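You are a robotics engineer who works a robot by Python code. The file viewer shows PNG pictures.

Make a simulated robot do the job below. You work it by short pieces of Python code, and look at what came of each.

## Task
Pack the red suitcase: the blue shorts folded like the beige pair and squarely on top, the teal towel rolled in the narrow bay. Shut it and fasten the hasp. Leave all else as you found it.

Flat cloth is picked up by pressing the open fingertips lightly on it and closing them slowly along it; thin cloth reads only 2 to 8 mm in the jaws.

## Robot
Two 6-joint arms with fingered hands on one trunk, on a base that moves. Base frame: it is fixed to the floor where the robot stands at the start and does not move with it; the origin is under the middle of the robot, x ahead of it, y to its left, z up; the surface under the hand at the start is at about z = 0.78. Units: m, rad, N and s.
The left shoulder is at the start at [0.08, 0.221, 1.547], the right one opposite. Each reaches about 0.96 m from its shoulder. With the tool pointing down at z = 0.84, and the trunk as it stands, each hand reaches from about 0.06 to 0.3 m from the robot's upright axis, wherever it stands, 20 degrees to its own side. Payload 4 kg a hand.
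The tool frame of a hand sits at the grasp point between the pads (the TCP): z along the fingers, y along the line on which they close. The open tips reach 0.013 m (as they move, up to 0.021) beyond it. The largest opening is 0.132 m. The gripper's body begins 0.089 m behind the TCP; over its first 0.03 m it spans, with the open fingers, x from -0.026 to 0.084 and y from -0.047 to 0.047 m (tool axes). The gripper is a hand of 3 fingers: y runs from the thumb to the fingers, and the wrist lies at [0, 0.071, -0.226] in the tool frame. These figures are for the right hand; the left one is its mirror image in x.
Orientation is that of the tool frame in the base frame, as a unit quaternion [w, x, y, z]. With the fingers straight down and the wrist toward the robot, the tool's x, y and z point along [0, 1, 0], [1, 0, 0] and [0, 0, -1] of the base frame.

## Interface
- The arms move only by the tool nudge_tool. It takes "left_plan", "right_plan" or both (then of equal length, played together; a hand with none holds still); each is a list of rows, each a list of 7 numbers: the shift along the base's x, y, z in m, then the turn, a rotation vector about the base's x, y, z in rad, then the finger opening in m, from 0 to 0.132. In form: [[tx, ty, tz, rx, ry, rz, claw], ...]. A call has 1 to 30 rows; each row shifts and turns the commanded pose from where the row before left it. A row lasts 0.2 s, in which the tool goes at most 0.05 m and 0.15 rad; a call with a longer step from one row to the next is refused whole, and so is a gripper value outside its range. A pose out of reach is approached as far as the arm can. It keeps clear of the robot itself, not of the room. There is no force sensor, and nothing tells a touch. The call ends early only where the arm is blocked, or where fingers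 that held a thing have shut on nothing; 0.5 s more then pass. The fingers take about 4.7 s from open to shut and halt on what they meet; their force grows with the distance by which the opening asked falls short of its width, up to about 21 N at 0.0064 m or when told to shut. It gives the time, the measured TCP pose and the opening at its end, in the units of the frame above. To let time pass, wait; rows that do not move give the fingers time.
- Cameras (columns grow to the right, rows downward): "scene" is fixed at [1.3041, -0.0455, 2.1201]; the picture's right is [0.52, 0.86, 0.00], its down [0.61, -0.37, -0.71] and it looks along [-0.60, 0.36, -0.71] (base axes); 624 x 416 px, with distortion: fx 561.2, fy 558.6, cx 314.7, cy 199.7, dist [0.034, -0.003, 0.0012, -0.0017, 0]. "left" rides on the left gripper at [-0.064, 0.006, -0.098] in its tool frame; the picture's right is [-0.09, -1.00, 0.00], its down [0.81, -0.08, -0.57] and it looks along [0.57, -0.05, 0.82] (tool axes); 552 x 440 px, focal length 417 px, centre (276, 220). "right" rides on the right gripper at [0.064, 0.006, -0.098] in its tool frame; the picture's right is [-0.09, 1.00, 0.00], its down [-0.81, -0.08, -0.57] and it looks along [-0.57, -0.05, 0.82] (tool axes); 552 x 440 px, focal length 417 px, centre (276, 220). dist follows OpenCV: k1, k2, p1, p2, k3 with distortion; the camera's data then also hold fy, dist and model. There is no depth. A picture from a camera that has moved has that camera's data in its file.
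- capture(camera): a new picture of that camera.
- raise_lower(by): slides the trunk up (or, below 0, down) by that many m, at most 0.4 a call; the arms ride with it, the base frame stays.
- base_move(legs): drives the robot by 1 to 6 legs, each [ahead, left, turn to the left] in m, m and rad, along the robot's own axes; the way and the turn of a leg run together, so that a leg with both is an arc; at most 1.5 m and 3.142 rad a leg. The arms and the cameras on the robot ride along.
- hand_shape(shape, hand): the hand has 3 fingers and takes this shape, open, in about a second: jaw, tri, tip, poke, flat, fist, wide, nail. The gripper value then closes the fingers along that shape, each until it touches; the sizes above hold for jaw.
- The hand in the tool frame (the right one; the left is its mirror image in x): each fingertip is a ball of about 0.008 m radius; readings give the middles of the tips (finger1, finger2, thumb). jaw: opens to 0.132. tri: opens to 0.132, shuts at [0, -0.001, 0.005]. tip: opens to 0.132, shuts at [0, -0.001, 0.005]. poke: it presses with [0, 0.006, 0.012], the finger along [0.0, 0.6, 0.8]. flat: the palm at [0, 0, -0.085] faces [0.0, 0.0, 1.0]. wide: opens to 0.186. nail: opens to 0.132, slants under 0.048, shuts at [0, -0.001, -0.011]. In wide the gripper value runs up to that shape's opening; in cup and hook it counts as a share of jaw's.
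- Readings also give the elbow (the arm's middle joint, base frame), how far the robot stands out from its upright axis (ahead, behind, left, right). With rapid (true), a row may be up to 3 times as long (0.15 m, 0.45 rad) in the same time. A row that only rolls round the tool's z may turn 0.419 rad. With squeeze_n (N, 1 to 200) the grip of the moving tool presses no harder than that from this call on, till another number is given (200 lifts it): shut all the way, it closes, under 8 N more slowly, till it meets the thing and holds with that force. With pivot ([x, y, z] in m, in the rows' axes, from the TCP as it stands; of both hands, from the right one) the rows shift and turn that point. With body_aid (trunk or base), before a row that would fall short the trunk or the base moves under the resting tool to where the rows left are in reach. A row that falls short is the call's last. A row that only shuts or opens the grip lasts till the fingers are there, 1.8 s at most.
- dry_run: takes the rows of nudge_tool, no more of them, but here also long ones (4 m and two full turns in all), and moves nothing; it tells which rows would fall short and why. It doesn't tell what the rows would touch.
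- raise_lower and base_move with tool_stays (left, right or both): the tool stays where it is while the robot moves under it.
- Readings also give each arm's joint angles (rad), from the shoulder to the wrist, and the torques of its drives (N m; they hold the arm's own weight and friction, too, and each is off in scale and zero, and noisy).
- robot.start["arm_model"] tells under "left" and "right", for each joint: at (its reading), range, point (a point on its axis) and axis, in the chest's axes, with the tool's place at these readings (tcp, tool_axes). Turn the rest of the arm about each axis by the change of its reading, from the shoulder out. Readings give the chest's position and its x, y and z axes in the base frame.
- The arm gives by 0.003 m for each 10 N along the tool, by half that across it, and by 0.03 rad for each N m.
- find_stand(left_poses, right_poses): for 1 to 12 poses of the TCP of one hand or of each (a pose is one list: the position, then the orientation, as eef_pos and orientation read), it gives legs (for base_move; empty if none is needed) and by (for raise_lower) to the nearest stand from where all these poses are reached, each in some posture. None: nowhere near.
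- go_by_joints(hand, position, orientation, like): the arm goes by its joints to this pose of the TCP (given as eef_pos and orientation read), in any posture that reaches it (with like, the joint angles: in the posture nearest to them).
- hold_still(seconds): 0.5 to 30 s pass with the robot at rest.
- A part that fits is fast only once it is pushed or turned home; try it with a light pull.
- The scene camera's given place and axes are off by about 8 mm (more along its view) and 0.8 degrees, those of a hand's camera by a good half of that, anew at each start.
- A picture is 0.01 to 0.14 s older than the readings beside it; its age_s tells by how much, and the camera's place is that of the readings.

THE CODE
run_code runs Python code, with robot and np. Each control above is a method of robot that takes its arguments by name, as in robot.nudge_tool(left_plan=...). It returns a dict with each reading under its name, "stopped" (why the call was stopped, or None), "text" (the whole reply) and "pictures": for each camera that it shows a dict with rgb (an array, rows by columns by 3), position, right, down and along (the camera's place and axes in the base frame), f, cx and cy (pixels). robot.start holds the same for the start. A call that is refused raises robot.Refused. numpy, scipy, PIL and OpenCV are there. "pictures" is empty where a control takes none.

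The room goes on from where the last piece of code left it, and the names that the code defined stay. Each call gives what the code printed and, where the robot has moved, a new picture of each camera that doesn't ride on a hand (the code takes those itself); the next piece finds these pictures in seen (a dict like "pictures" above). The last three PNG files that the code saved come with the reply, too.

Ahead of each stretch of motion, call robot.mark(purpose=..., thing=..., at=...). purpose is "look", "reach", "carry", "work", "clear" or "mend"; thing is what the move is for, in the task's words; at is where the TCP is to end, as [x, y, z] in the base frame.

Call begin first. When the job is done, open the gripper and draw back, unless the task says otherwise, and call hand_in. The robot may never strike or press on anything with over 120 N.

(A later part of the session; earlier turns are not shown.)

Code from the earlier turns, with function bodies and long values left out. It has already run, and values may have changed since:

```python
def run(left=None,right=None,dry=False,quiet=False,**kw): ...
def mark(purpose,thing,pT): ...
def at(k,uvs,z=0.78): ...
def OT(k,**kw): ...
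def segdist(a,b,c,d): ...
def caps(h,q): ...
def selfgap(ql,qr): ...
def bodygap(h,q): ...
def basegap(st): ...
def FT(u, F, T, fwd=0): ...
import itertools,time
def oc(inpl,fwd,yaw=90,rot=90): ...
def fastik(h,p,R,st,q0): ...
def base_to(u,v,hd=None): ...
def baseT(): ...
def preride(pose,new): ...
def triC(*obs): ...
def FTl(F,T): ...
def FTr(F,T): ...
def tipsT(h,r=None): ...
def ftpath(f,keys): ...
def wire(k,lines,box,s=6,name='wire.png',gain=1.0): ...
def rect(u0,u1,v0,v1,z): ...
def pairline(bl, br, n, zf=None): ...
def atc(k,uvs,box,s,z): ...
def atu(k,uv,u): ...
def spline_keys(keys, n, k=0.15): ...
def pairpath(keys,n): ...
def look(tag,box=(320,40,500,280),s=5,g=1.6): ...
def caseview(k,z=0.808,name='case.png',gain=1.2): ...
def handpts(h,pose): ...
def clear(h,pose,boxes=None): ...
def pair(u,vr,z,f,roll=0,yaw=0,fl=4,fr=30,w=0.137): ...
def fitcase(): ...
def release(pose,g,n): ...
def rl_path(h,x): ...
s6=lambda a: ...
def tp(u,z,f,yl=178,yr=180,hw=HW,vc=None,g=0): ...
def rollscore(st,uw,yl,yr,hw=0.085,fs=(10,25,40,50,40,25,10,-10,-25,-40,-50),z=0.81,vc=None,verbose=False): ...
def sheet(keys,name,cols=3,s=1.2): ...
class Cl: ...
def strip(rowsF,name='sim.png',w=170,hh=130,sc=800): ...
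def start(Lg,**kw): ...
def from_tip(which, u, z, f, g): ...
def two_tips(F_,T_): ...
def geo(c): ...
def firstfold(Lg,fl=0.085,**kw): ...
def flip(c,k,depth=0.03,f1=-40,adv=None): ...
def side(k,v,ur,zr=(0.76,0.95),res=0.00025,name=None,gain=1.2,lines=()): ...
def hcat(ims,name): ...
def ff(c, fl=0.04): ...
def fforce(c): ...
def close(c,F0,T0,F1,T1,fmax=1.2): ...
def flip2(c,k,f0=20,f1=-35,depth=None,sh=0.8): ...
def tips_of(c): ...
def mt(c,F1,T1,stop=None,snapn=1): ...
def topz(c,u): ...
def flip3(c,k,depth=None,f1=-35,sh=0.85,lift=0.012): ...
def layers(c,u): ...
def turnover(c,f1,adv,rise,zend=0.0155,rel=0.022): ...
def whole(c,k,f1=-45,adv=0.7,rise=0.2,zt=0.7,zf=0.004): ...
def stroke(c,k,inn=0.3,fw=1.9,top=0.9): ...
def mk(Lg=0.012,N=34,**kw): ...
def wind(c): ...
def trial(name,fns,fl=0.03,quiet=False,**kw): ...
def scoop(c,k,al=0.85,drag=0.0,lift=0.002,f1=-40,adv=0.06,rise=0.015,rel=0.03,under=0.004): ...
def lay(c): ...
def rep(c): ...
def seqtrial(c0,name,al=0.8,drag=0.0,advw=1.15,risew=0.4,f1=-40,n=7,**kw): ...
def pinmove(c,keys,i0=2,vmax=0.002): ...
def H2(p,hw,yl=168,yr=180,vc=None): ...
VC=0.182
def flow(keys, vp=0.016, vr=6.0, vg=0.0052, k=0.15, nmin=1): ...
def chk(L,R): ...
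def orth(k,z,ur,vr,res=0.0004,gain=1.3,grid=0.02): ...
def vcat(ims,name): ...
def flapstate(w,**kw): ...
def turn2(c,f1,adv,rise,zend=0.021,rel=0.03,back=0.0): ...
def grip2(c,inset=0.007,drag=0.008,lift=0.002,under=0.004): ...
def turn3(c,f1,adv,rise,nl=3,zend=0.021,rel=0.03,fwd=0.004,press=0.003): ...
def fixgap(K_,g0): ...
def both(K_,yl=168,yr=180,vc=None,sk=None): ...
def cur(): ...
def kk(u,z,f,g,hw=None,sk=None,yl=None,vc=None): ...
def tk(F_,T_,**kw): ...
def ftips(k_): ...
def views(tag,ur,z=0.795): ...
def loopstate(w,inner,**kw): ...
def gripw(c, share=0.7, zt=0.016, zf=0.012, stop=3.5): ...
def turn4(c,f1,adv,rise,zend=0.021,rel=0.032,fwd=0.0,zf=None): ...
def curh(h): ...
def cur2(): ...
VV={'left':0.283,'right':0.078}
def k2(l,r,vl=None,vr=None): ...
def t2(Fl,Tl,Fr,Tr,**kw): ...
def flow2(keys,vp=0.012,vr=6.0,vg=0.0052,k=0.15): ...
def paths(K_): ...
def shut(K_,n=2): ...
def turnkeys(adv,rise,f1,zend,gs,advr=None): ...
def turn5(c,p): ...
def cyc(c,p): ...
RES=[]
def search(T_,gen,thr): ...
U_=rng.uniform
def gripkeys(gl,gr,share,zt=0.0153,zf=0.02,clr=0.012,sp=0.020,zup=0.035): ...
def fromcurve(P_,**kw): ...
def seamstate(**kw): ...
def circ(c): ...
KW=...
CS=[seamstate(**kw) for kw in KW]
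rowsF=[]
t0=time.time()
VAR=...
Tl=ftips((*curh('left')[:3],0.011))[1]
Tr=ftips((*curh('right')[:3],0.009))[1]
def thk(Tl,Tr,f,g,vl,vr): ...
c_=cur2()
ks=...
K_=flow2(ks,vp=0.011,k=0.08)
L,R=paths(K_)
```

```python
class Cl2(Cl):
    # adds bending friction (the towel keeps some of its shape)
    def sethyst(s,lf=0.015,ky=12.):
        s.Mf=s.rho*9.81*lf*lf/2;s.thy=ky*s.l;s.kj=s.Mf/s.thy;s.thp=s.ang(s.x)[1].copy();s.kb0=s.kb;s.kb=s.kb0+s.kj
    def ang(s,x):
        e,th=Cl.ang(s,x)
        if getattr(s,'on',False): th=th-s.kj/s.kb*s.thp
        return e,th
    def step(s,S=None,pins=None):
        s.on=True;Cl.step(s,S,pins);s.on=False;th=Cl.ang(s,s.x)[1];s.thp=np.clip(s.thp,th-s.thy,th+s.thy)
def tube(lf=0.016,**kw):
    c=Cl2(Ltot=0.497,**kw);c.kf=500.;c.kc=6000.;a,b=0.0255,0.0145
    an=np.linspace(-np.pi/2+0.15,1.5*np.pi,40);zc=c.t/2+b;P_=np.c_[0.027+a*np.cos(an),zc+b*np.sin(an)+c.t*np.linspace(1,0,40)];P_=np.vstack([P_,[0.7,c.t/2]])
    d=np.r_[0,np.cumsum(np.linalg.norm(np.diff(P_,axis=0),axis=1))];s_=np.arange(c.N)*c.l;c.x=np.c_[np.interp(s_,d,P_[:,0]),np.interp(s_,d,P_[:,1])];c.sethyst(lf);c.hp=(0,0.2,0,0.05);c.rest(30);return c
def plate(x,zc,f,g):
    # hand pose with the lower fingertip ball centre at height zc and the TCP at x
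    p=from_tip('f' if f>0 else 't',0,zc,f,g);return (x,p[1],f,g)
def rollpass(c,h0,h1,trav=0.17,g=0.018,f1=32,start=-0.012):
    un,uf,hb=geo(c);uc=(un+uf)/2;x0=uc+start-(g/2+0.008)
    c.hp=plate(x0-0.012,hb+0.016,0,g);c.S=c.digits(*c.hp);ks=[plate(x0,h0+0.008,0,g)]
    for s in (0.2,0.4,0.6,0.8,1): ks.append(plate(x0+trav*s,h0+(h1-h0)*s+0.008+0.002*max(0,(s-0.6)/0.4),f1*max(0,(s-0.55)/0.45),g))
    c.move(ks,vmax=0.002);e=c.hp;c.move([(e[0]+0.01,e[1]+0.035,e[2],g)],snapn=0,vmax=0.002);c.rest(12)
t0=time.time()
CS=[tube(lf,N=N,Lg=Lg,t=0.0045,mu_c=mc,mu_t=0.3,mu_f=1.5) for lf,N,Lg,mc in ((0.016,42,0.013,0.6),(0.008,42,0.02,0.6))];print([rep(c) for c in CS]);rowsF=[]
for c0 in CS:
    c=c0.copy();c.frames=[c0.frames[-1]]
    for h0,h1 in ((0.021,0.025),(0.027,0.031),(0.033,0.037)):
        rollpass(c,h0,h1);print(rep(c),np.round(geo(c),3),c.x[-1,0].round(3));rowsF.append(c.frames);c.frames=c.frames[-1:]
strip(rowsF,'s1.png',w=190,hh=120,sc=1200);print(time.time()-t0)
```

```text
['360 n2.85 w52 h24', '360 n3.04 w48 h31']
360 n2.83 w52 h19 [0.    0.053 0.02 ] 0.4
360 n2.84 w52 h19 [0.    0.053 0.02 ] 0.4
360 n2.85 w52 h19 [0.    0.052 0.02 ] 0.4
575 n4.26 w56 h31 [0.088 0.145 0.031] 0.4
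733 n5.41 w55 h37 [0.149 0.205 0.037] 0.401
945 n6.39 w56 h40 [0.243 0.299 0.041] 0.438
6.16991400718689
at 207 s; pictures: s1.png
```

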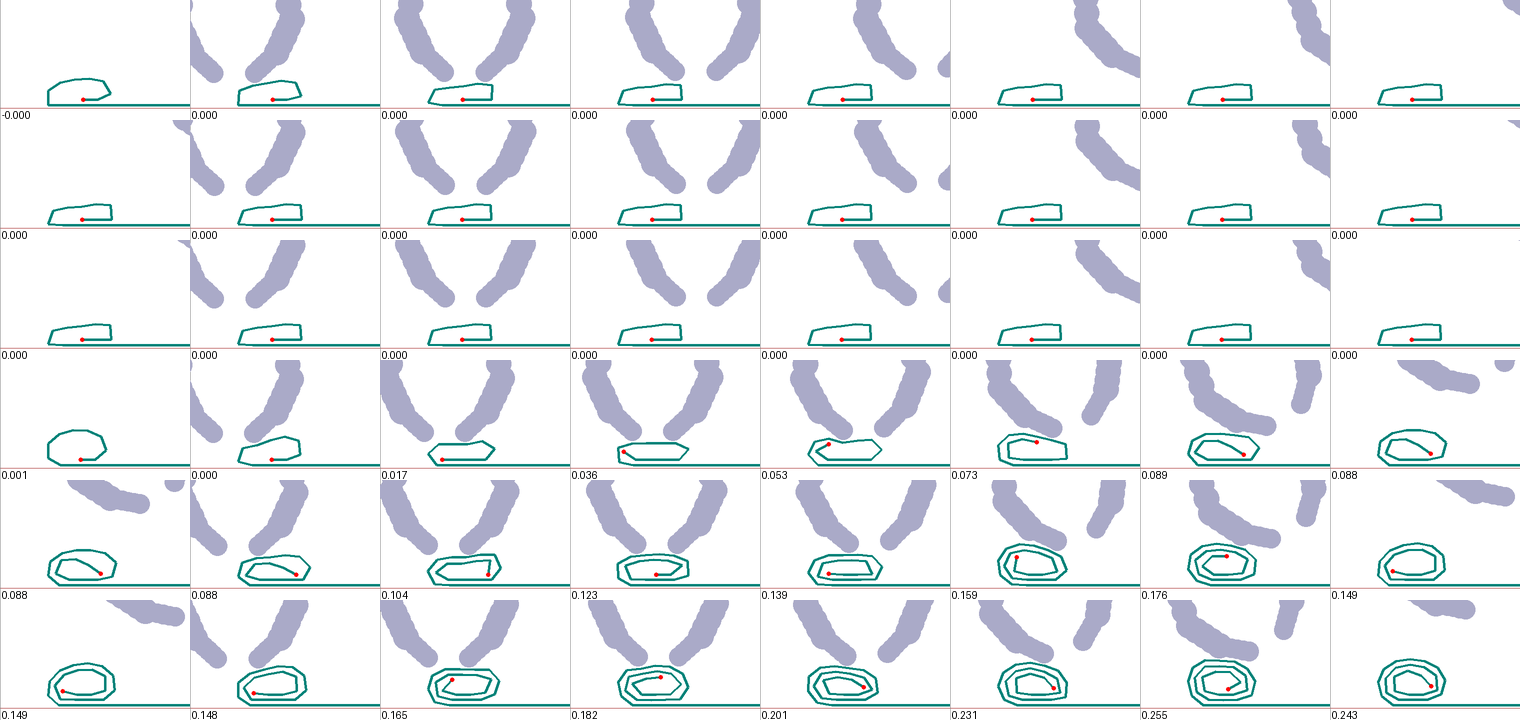

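```python
VV.update(left=0.255,right=0.110);G_=0.018
def pk(x,zc,f,sk=0.003): return k2(plate(x+sk,zc,f,G_),plate(x,zc,f,G_))
x0=0.4155-0.012-0.017
K1=flow2([cur2(),k2((x0+0.012,0.058,0,0.032),(x0+0.009,0.058,0,0.032),vl=0.285,vr=0.080),pk(x0-0.008,0.042,0),pk(x0,0.0265,0),pk(x0+0.035,0.0262,0),pk(x0+0.075,0.0272,0)],vp=0.012,k=0.12)
L,R=paths(K1);chk(L,R)
mark('work','teal towel',[x0+0.075,VC,0.812])
run(L,R)
views('v5',(0.40,0.52),z=0.80)
```

```text
left worst margin (rad,row,joint) (np.float64(0.29), 18, 5) max joint step 0.05 end q [-0.11 -0.28  1.96  0.28 -1.04  2.71]
right worst margin (rad,row,joint) (np.float64(0.46), 8, 4) max joint step 0.04 end q [-0.83 -0.1   1.8  -0.61 -1.37 -2.05]
rows 19 body 0.012 self 0.032 clear 0.018 0.018 step [0.014, 0.0]
t 211.9 stopped None stand [ 0.1    0.004 13.97   1.409]
left [0.4651 0.2549 0.8102] err [ 0.0006 -0.0001 -0.0015] rot [-0.     0.004  0.004] gap 0.0188 tips [[-0.0118, 0.0174, 0.0046], [0.0118, 0.0174, 0.0053], [0.0001, -0.0185, 0.0042]]
    q [-0.119, -0.281, 0.0, 1.958, 0.271, -1.033, 2.714] tau [-0.17, 2.94, 0.13, 7.02, 0.12, 0.65, -0.06]
right [0.461  0.1093 0.8103] err [-0.0005 -0.0007 -0.0014] rot [-0.001  0.002 -0.004] gap 0.0188 tips [[0.0127, 0.0175, 0.0053], [-0.0123, 0.0181, 0.0059], [0.0, -0.0183, 0.0046]]
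    q [-0.838, -0.11, 0.0, 1.803, -0.62, -1.365, -2.03] tau [-1.1, 5.29, 1.76, 8.62, -0.26, -0.02, -0.07]
at 212 s; pictures: scene, w.png, a.png, o.png
```

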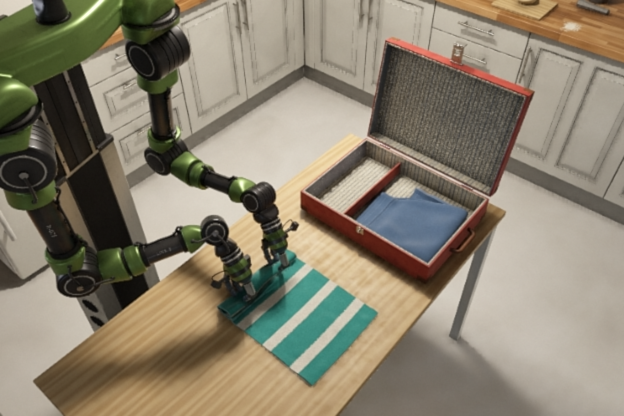

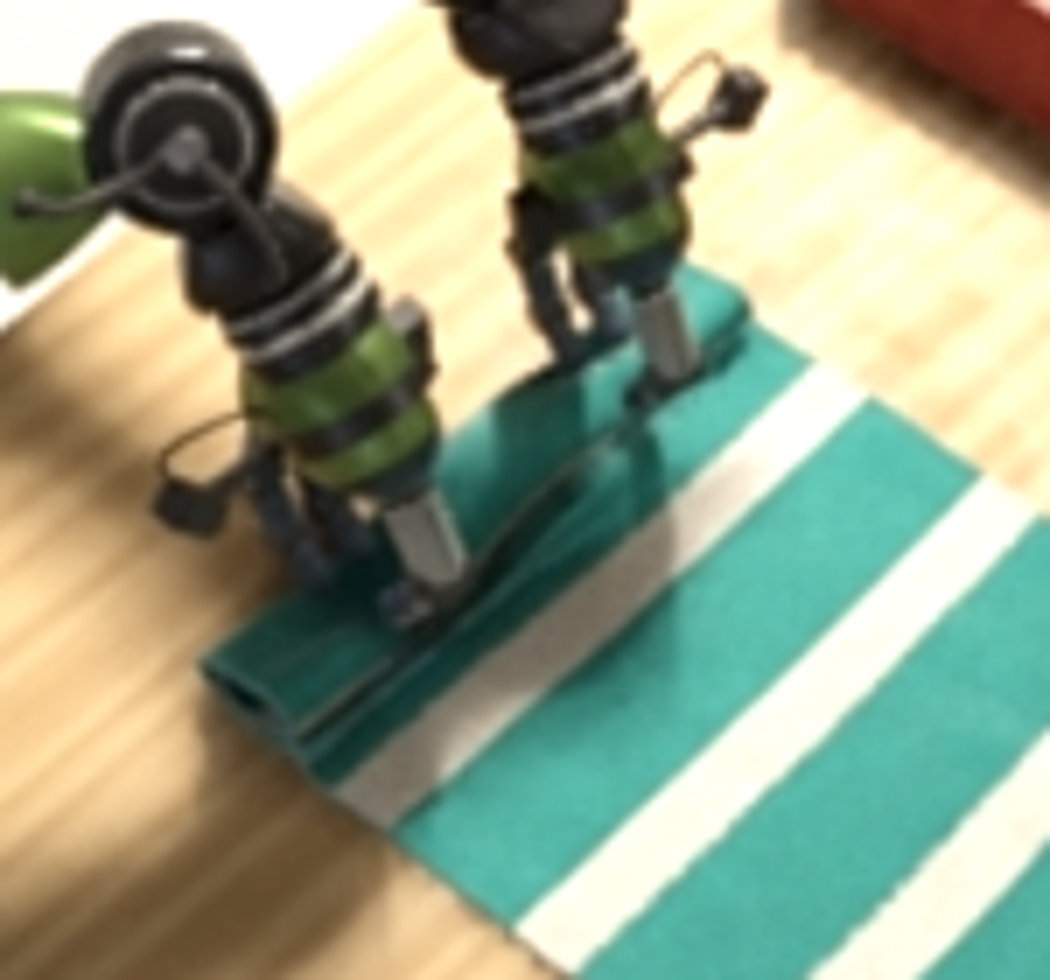

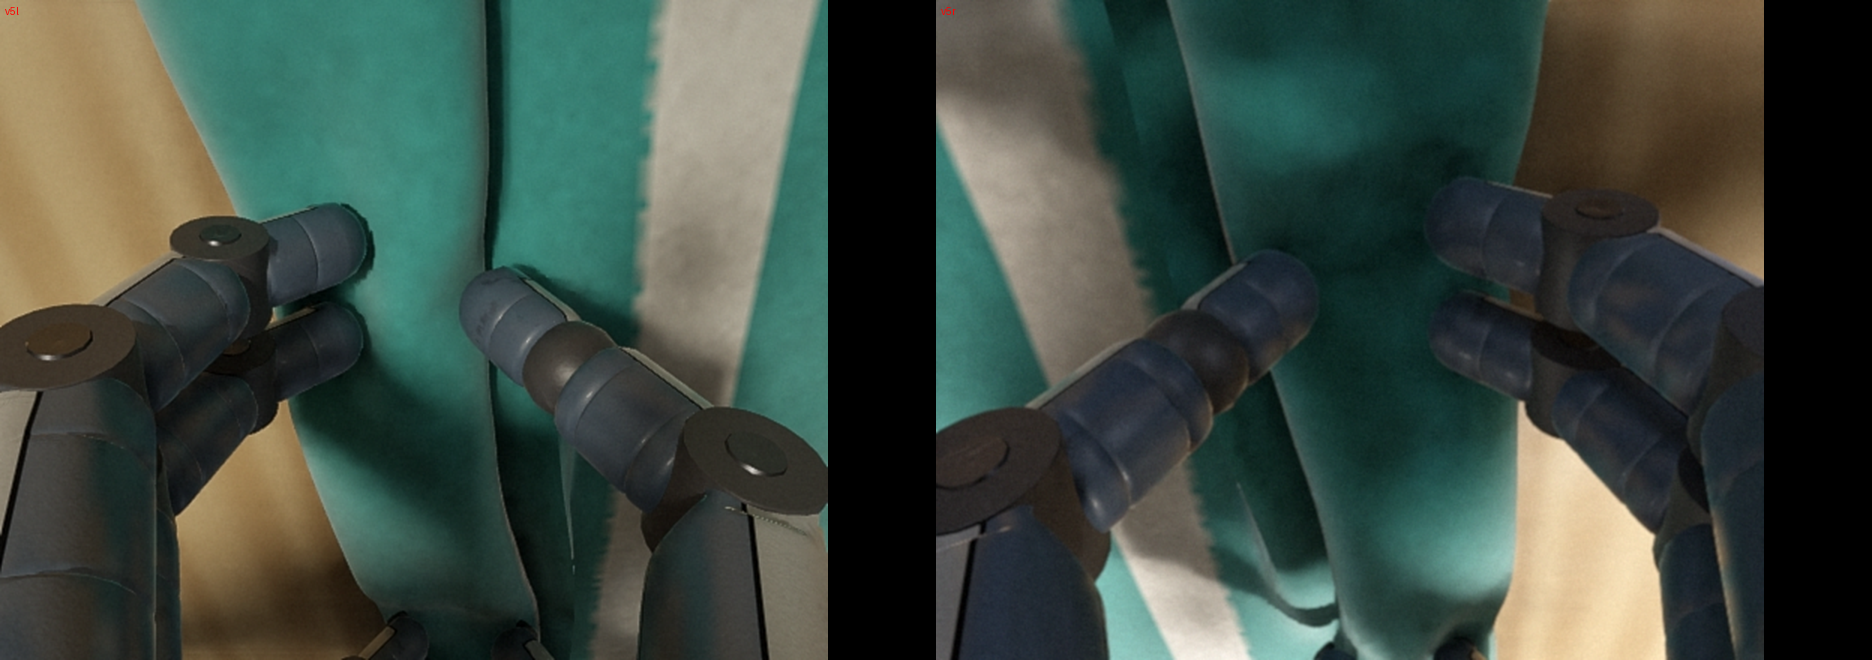

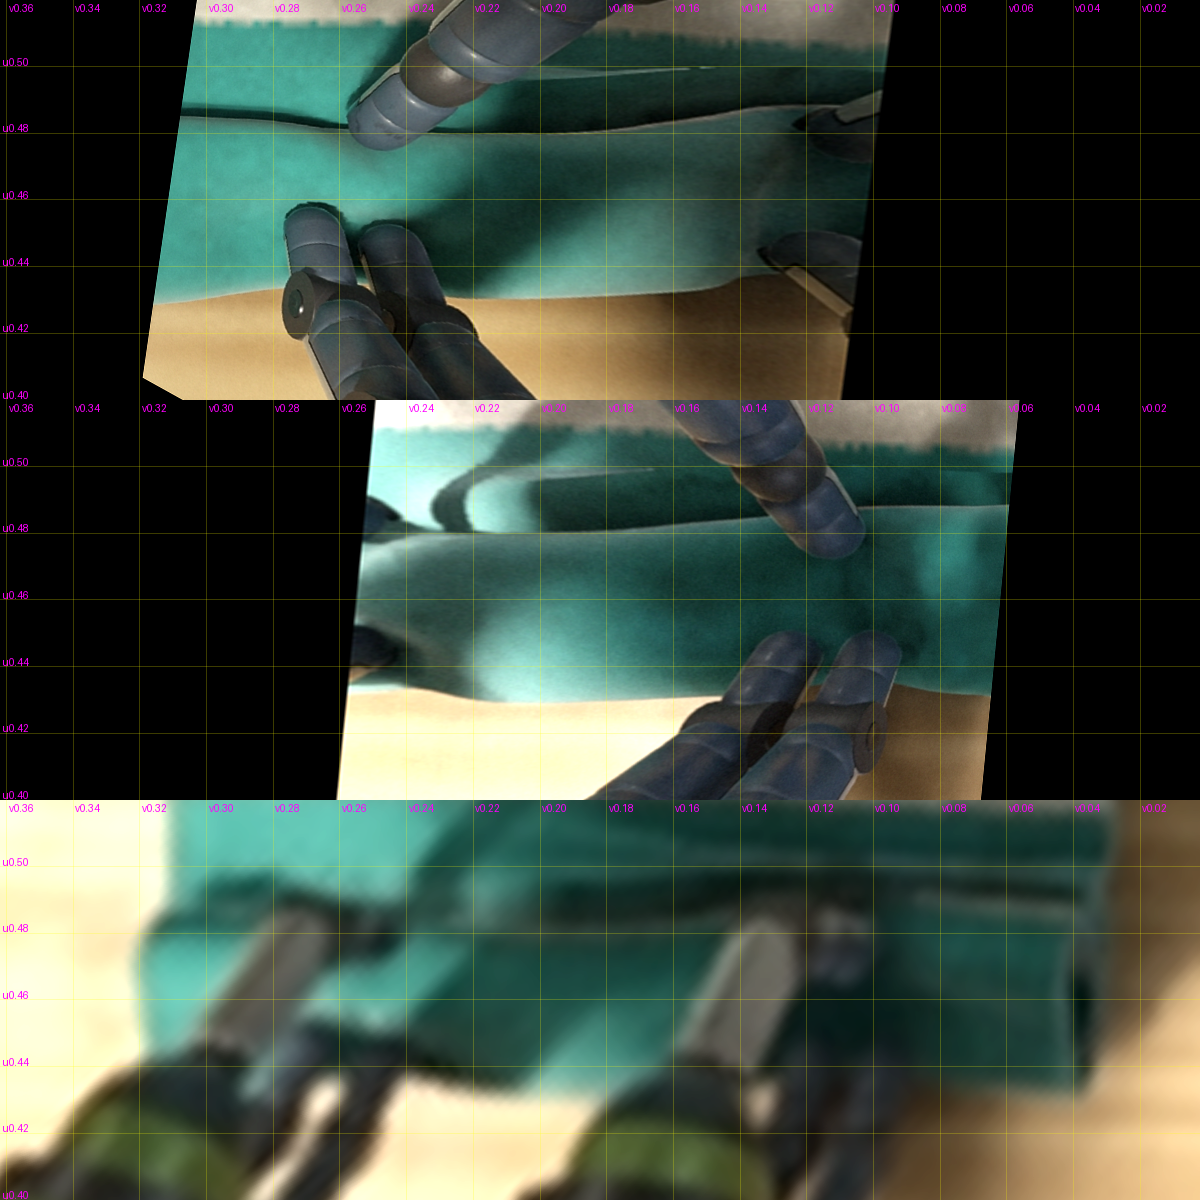

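```python
x1=x0+0.075
K1=flow2([cur2(),pk(x1+0.02,0.030,2,0.004),pk(x1+0.04,0.0315,6,0.005),pk(x1+0.06,0.0315,12,0.006)],vp=0.010,k=0.15)
L,R=paths(K1);chk(L,R)
mark('work','teal towel',[x1+0.06,VC,0.818])
run(L,R)
views('v6',(0.43,0.56),z=0.80)
```

```text
left worst margin (rad,row,joint) (np.float64(0.29), 0, 5) max joint step 0.05 end q [-0.12 -0.23  1.89  0.35 -0.82  2.63]
right worst margin (rad,row,joint) (np.float64(0.64), 0, 4) max joint step 0.05 end q [-0.79 -0.08  1.75 -0.8  -1.23 -2.  ]
rows 8 body 0.03 self 0.032 clear 0.019 0.019 step [0.008, 0.043]
t 214.1 stopped None stand [ 0.1    0.004 13.97   1.409]
left [0.5285 0.255  0.8175] err [ 0.001  -0.     -0.0019] rot [0.    0.002 0.002] gap 0.0188 tips [[-0.0118, 0.0174, 0.0046], [0.0118, 0.0174, 0.0053], [0.0001, -0.0185, 0.0042]]
    q [-0.126, -0.236, 0.0, 1.885, 0.346, -0.805, 2.632] tau [0.76, 4.52, -0.15, 7.76, 0.23, 0.82, -0.13]
right [0.5212 0.1096 0.8187] err [-0.0003 -0.0004 -0.0007] rot [-0.     0.003 -0.004] gap 0.0188 tips [[0.0127, 0.0175, 0.0053], [-0.0123, 0.0181, 0.0059], [0.0, -0.0183, 0.0046]]
    q [-0.799, -0.091, 0.0, 1.751, -0.81, -1.227, -1.983] tau [-0.98, 5.31, 1.71, 8.87, -0.37, 0.14, -0.05]
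at 214 s; pictures: scene, w.png, a.png, o.png
```

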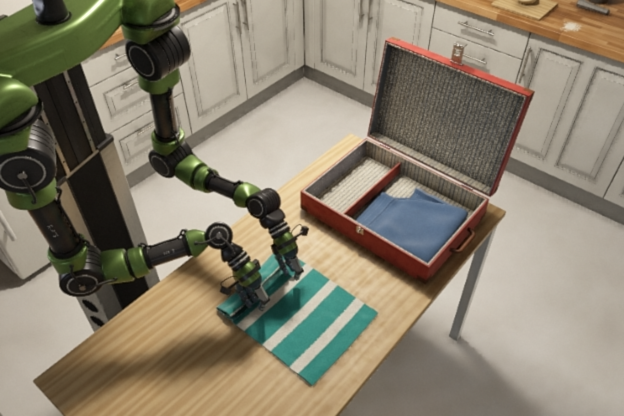

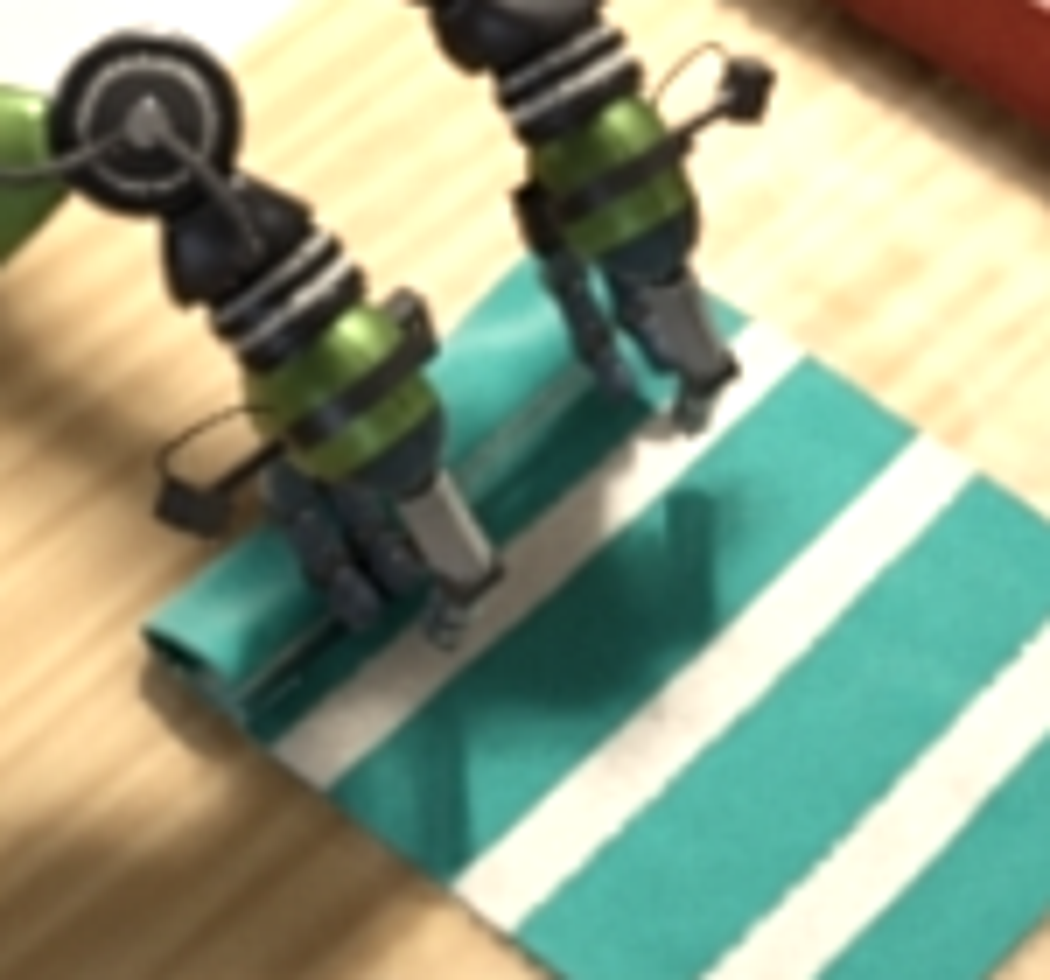

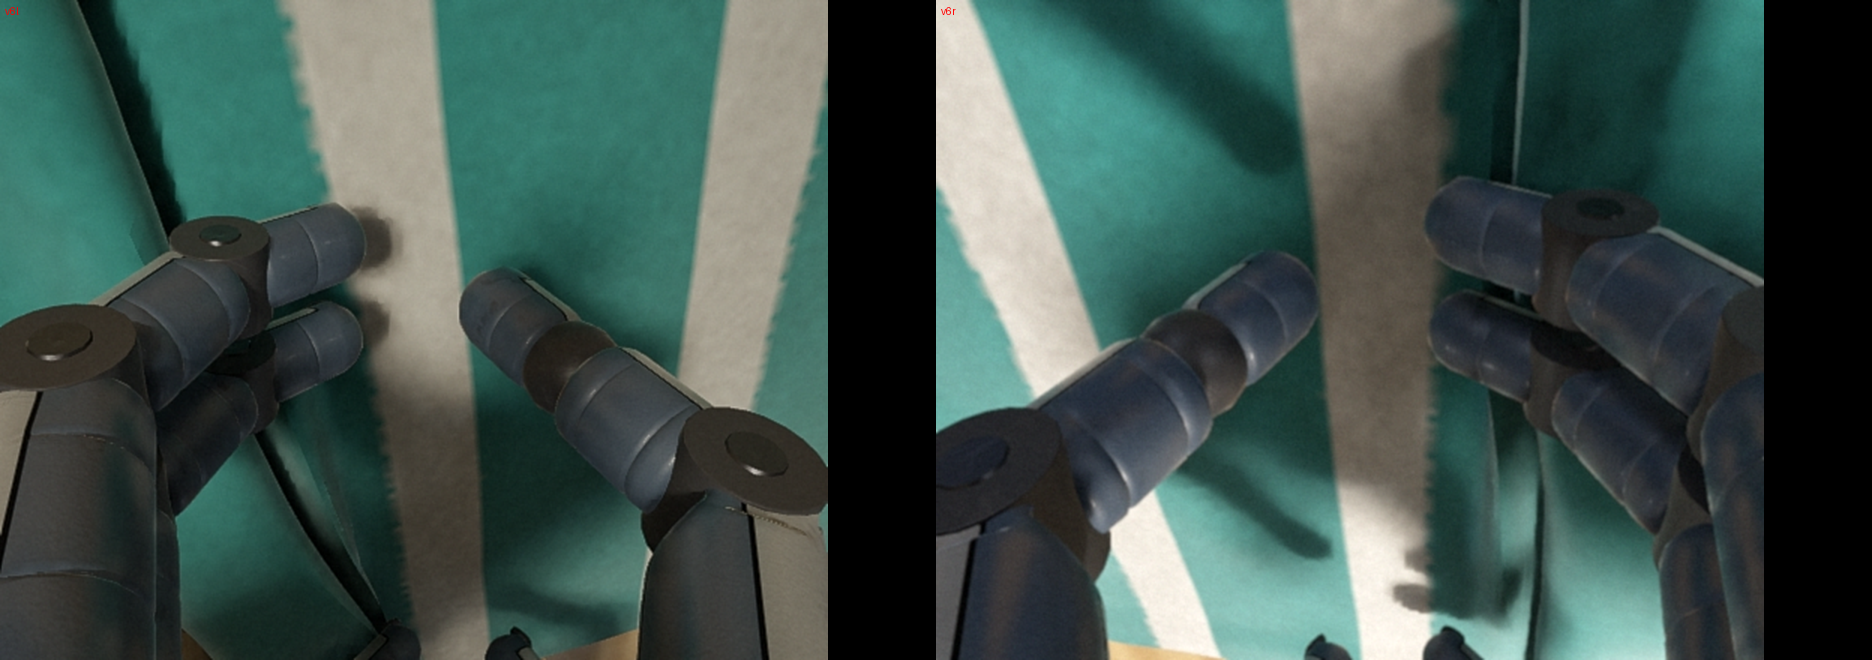

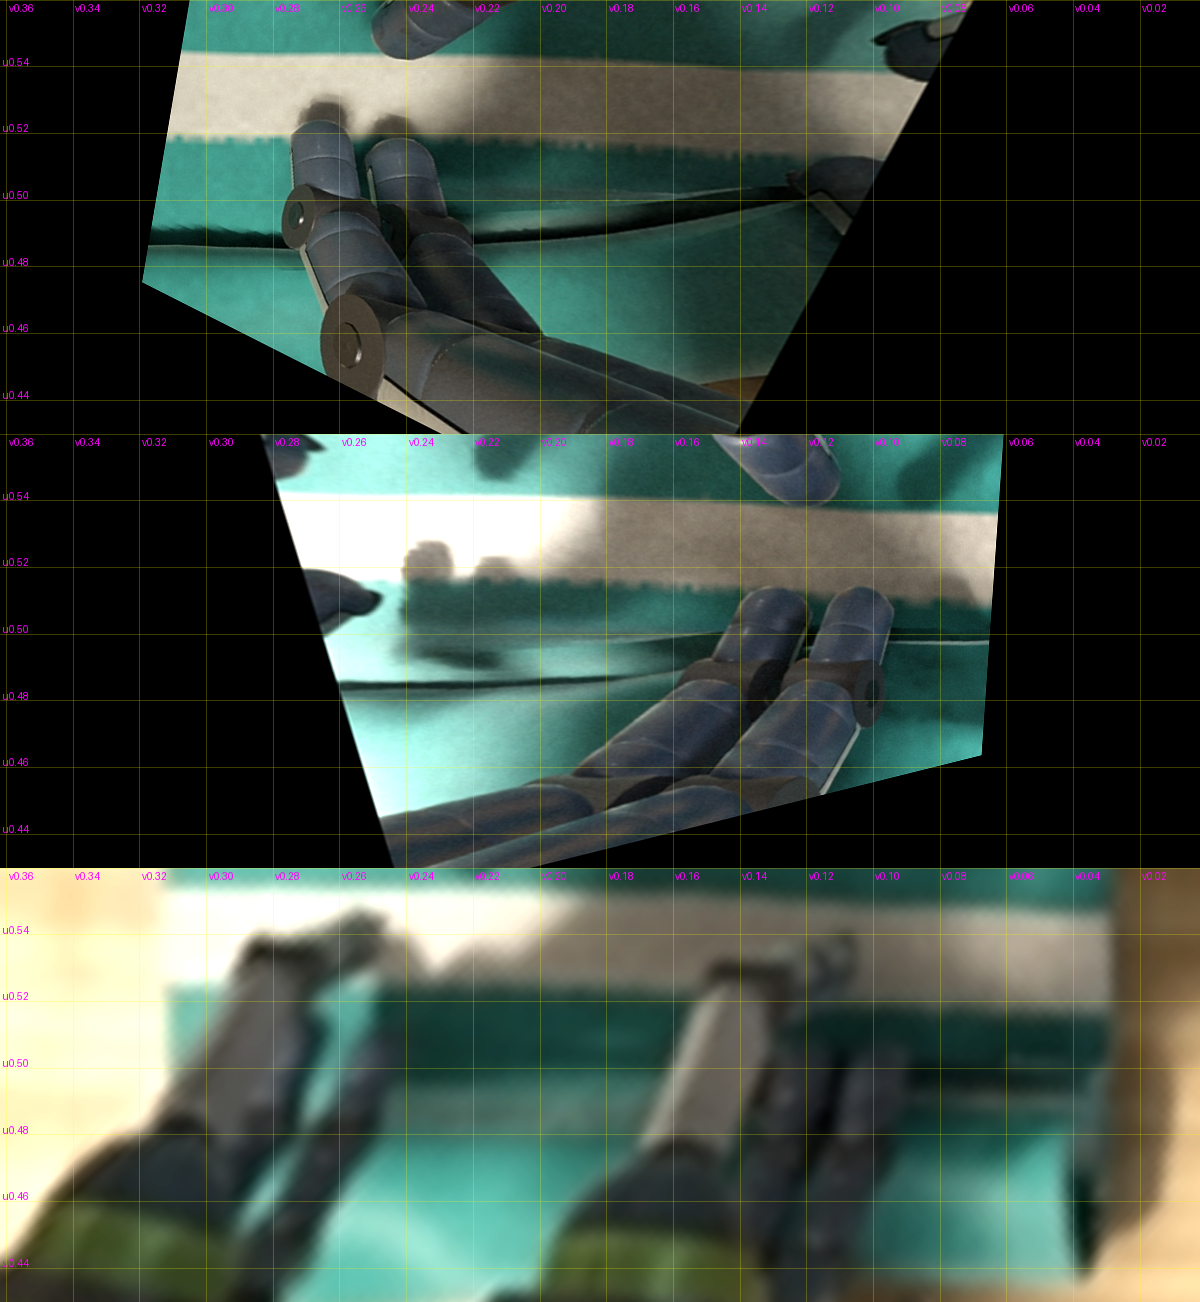

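```python
def spiral(w,h,turns,lf=0.014,**kw):
    # outer size w x h; the inner end lies 'turns' turns in from the bottom point
    c=Cl2(Ltot=0.497,**kw);c.kf=500.;c.kc=6000.;t=c.t;ph=np.linspace(turns,0,200);an=1.5*np.pi-2*np.pi*ph
    a=(w-t)/2+0.5*t-t*ph*1.02;b=(h-t)/2+0.25*t-t*ph*1.02;b=np.maximum(b,t*0.55);zc=t/2+b[-1];ex=0.8
    P_=np.c_[w/2+a*np.sign(np.cos(an))*np.abs(np.cos(an))**ex,zc+b*np.sign(np.sin(an))*np.abs(np.sin(an))**ex];P_=np.vstack([P_,[0.8,t/2]])
    d=np.r_[0,np.cumsum(np.linalg.norm(np.diff(P_,axis=0),axis=1))];s_=np.arange(c.N)*c.l;c.x=np.c_[np.interp(s_,d,P_[:,0]),np.interp(s_,d,P_[:,1])];c.sethyst(lf);c.hp=(0,0.2,0,0.05);c.rest(25);return c
def grip3(c,p):
    un,uf,hb=geo(c);uT=uf-p['inset'];stack=c.t*max(layers(c,min(uT,uf-0.012)),layers(c,uT-0.012))
    T0=np.array((uT,stack+0.008+p['dz']));F0=(un-0.014,0.009)
    a=two_tips(F0,T0);up=(a[0],a[1]+0.03,a[2],a[3]);c.hp=up;c.S=c.digits(*up);c.move([a],vmax=0.003,snapn=0)
    mt(c,(un+p['under']-p['drag']*0.5,0.009),T0+[-p['drag']*0.5,0],snapn=0);T0=T0+[-p['drag'],0]
    an=np.radians(p['el']);mt(c,T0+0.02*np.array([-np.cos(an),np.sin(an)]),T0+[0,0.001],stop=3.5)
def turn6(c,p):
    u,z,f,g=c.hp;tb=tips_of(c)[1];f1=p['f1'];e=from_tip('t',tb[0]+p['adv'],p['zend'],f1,g);ks=[]
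    for s in (0.25,0.5,0.75,1): ks.append((u+(e[0]-u)*s,z+(e[1]-z)*s+p['rise']*np.sin(np.pi*s),f+(f1-f)*s,g))
    c.move(ks[:1],snapn=0,vmax=0.002);c.move(ks[1:2],vmax=0.002);c.move(ks[2:3],snapn=0,vmax=0.002);c.move(ks[3:],vmax=0.002);T0=tips_of(c)[1]
    c.move([from_tip('t',*T0,f1,g+0.012)],snapn=0);S=c.S
    for i in range(12): c.step((S[0],S[1]*(1-(i+1)/12)-c.t/2*(i+1)/12))
    c.S=None;c.rest(15)
def pol(c):
    x=c.x;un,uf,hb=geo(c);m=np.array([(un+uf)/2,(hb+c.t)/2]);j=c.N-1
    while j>0 and x[j,0]>m[0] and x[j,1]<c.t*1.2: j-=1
    a=np.unwrap(np.arctan2((x[:j+2,1]-m[1])/hb,(x[:j+2,0]-m[0])/(uf-un)));return np.degrees(a[-1]-a[0])
def cyc(c,p): grip3(c,p);turn6(c,p)
KW=(dict(N=38,Lg=0.013,t=0.0045,mu_c=0.7,mu_t=0.3,mu_f=1.5,lf=0.014),dict(N=46,Lg=0.015,t=0.0045,mu_c=0.5,mu_t=0.35,mu_f=1.5,lf=0.011))
CS=[spiral(0.054,0.026,1.2,**kw) for kw in KW];print([rep(c)+' %d'%pol(c) for c in CS])
rowsF=[];t0=time.time()
P0=dict(inset=0.010,dz=-0.0005,under=0.006,drag=0.006,el=0,f1=-40,adv=0.04,rise=0.012,zend=0.021)
for ch_ in ({},dict(adv=0.03),dict(adv=0.05),dict(el=-15),dict(el=15),dict(inset=0.003),dict(rise=0.004)):
    F_=[];o=[]
    for c0 in CS:
        c=c0.copy();c.frames=c0.frames[-1:];cyc(c,{**P0,**ch_});F_+=c.frames;o.append(rep(c)+' %d'%pol(c))
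    rowsF.append(F_);print(ch_,o)
strip(rowsF,'s1.png',w=170,hh=125,sc=1300);print(time.time()-t0)
```

```text
['365 n3.20 w48 h20 419', '371 n3.27 w48 h23 438']
{} ['376 n3.28 w53 h16 449', '360 n3.03 w59 h20 410']
{'adv': 0.03} ['377 n3.26 w52 h17 451', '360 n2.95 w59 h20 417']
{'adv': 0.05} ['379 n3.25 w53 h17 476', '360 n2.86 w66 h20 403']
{'el': -15} ['402 n3.09 w58 h20 493', '360 n2.95 w60 h19 412']
{'el': 15} ['412 n3.22 w55 h22 496', '360 n3.03 w59 h20 408']
{'inset': 0.003} ['539 n4.62 w42 h33 625', '360 n3.11 w58 h23 403']
{'rise': 0.004} ['378 n3.25 w52 h18 455', '360 n2.99 w59 h19 410']
18.248048782348633
at 214 s; pictures: s1.png
```

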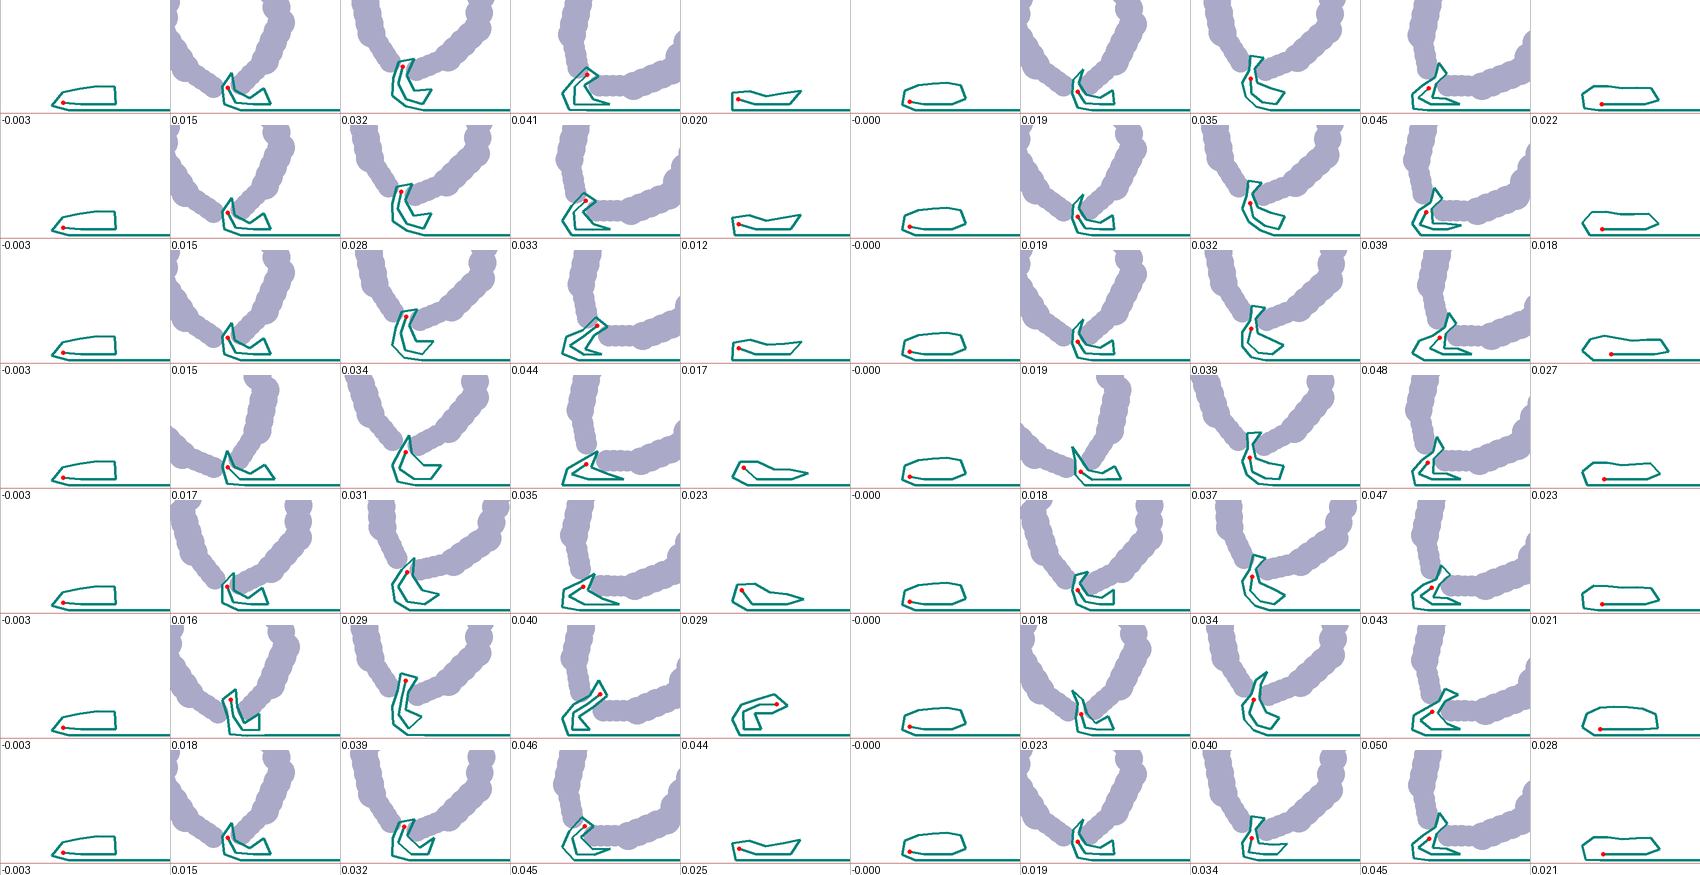

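```python
def search(T_,gen,score,thr,show_=12):
    t0=time.time()
    while time.time()-t0<T_:
        p=gen();o=[]
        for c0 in CS:
            c=c0.copy()
            try: cyc(c,p);g=geo(c);o.append((score(c),pol(c),g[1]-g[0],g[2]))
            except Exception as e: o.append((0,0,0,0))
            if o[-1][0]<thr: break
        RES.append((sum(x[0] for x in o)/len(CS),p,o))
    RES.sort(key=lambda r:-r[0]);print(len(RES))
    for s,p,o in RES[:show_]: print(round(s,2),{k:round(float(v),3) for k,v in p.items()},[(int(b),int(c_*1000),int(d*1000)) for a,b,c_,d in o])
CS=CS[::-1];RES=[]
search(200,lambda:dict(inset=U_(-0.005,0.014),dz=U_(-0.001,0.002),under=U_(0.0,0.012),drag=U_(0,0.012),el=U_(-15,20),f1=-42,adv=U_(0.035,0.075),rise=U_(0.008,0.035),zend=0.022),lay,3.3,16)
```

```text
109
4.12 {'inset': 0.007, 'dz': 0.001, 'under': 0.008, 'drag': 0.008, 'el': 14.892, 'f1': -42.0, 'adv': 0.038, 'rise': 0.022, 'zend': 0.022} [(509, 49, 29), (264, 43, 32)]
4.07 {'inset': 0.006, 'dz': 0.001, 'under': 0.0, 'drag': 0.009, 'el': 10.27, 'f1': -42.0, 'adv': 0.047, 'rise': 0.021, 'zend': 0.022} [(503, 51, 29), (262, 44, 33)]
3.98 {'inset': 0.006, 'dz': 0.001, 'under': 0.0, 'drag': 0.002, 'el': 5.956, 'f1': -42.0, 'adv': 0.058, 'rise': 0.03, 'zend': 0.022} [(519, 54, 30), (604, 47, 31)]
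3.73 {'inset': 0.003, 'dz': 0.001, 'under': 0.003, 'drag': 0.011, 'el': -5.209, 'f1': -42.0, 'adv': 0.074, 'rise': 0.016, 'zend': 0.022} [(546, 54, 28), (303, 58, 23)]
3.73 {'inset': 0.003, 'dz': 0.001, 'under': 0.005, 'drag': 0.004, 'el': -10.356, 'f1': -42.0, 'adv': 0.07, 'rise': 0.017, 'zend': 0.022} [(505, 53, 31), (647, 60, 22)]
3.69 {'inset': 0.001, 'dz': -0.0, 'under': 0.008, 'drag': 0.002, 'el': 19.135, 'f1': -42.0, 'adv': 0.058, 'rise': 0.011, 'zend': 0.022} [(567, 53, 27), (341, 56, 22)]
3.67 {'inset': -0.003, 'dz': 0.0, 'under': 0.005, 'drag': 0.006, 'el': -2.7, 'f1': -42.0, 'adv': 0.064, 'rise': 0.011, 'zend': 0.022} [(599, 56, 27), (342, 55, 23)]
3.64 {'inset': 0.0, 'dz': 0.001, 'under': 0.004, 'drag': 0.004, 'el': 10.337, 'f1': -42.0, 'adv': 0.062, 'rise': 0.012, 'zend': 0.022} [(567, 55, 27), (337, 57, 23)]
3.6 {'inset': -0.001, 'dz': -0.001, 'under': 0.001, 'drag': 0.008, 'el': 7.001, 'f1': -42.0, 'adv': 0.066, 'rise': 0.026, 'zend': 0.022} [(581, 57, 27), (418, 53, 43)]
3.59 {'inset': -0.0, 'dz': 0.001, 'under': 0.002, 'drag': 0.007, 'el': 13.147, 'f1': -42.0, 'adv': 0.061, 'rise': 0.024, 'zend': 0.022} [(476, 56, 26), (431, 48, 42)]
3.55 {'inset': 0.012, 'dz': 0.001, 'under': 0.002, 'drag': 0.004, 'el': 5.218, 'f1': -42.0, 'adv': 0.061, 'rise': 0.019, 'zend': 0.022} [(496, 54, 29), (574, 49, 31)]
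3.51 {'inset': 0.01, 'dz': 0.001, 'under': 0.004, 'drag': 0.004, 'el': 9.077, 'f1': -42.0, 'adv': 0.059, 'rise': 0.026, 'zend': 0.022} [(523, 55, 29), (564, 50, 31)]
3.46 {'inset': 0.011, 'dz': 0.001, 'under': 0.001, 'drag': 0.012, 'el': -0.585, 'f1': -42.0, 'adv': 0.054, 'rise': 0.029, 'zend': 0.022} [(504, 49, 28), (495, 53, 23)]
3.44 {'inset': 0.002, 'dz': -0.0, 'under': 0.001, 'drag': 0.009, 'el': 18.641, 'f1': -42.0, 'adv': 0.062, 'rise': 0.033, 'zend': 0.022} [(501, 55, 30), (410, 56, 38)]
3.42 {'inset': 0.012, 'dz': 0.002, 'under': 0.004, 'drag': 0.006, 'el': 19.777, 'f1': -42.0, 'adv': 0.063, 'rise': 0.01, 'zend': 0.022} [(512, 50, 28), (413, 49, 18)]
3.41 {'inset': 0.008, 'dz': 0.002, 'under': 0.006, 'drag': 0.008, 'el': 15.371, 'f1': -42.0, 'adv': 0.039, 'rise': 0.021, 'zend': 0.022} [(508, 49, 29), (490, 57, 20)]
at 214 s; pictures: none, as the robot has not moved
```

```python
VV.update(left=0.272,right=0.090)
K1=flow2([cur2(),k2((0.515,0.056,10,0.030),(0.510,0.056,10,0.030),vl=0.260,vr=0.104),t2((0.420,0.047),(0.484,0.058),(0.427,0.047),(0.494,0.058))],vp=0.014,k=0.2)
L,R=paths(K1);chk(L,R)
mark('reach','teal towel',[0.455,VC,0.837])
run(L,R)
views('v7',(0.41,0.53),z=0.798)
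```

```text
left worst margin (rad,row,joint) (np.float64(0.35), 1, 5) max joint step 0.05 end q [-0.01 -0.41  2.09  0.42 -0.92  2.53]
right worst margin (rad,row,joint) (np.float64(0.64), 8, 4) max joint step 0.04 end q [-0.91 -0.19  1.92 -0.78 -1.37 -1.97]
rows 9 body 0.028 self 0.036 clear 0.027 0.027 step [0.014, 0.017]
t 216.8 stopped None stand [ 0.099  0.004 13.97   1.409]
left [0.4521 0.272  0.8351] err [ 0.0009  0.     -0.0018] rot [-0.002  0.001  0.001] gap 0.0479 tips [[-0.0106, 0.0324, 0.0062], [0.0114, 0.0315, 0.0049], [0.0009, -0.0323, 0.0047]]
    q [-0.017, -0.412, 0.0, 2.08, 0.419, -0.897, 2.527] tau [0.38, 0.97, 0.4, 7.1, 0.07, 0.64, -0.01]
right [0.4598 0.0897 0.8363] err [-0.     -0.0003 -0.0006] rot [-0.003 -0.002 -0.005] gap 0.0495 tips [[0.0118, 0.0324, 0.0051], [-0.0118, 0.0336, 0.006], [-0.0006, -0.0339, 0.0041]]
    q [-0.916, -0.197, 0.0, 1.918, -0.792, -1.37, -1.958] tau [-0.94, 2.97, 1.83, 8.42, -0.25, 0.05, -0.02]
at 217 s; pictures: scene, w.png, a.png, o.png
```

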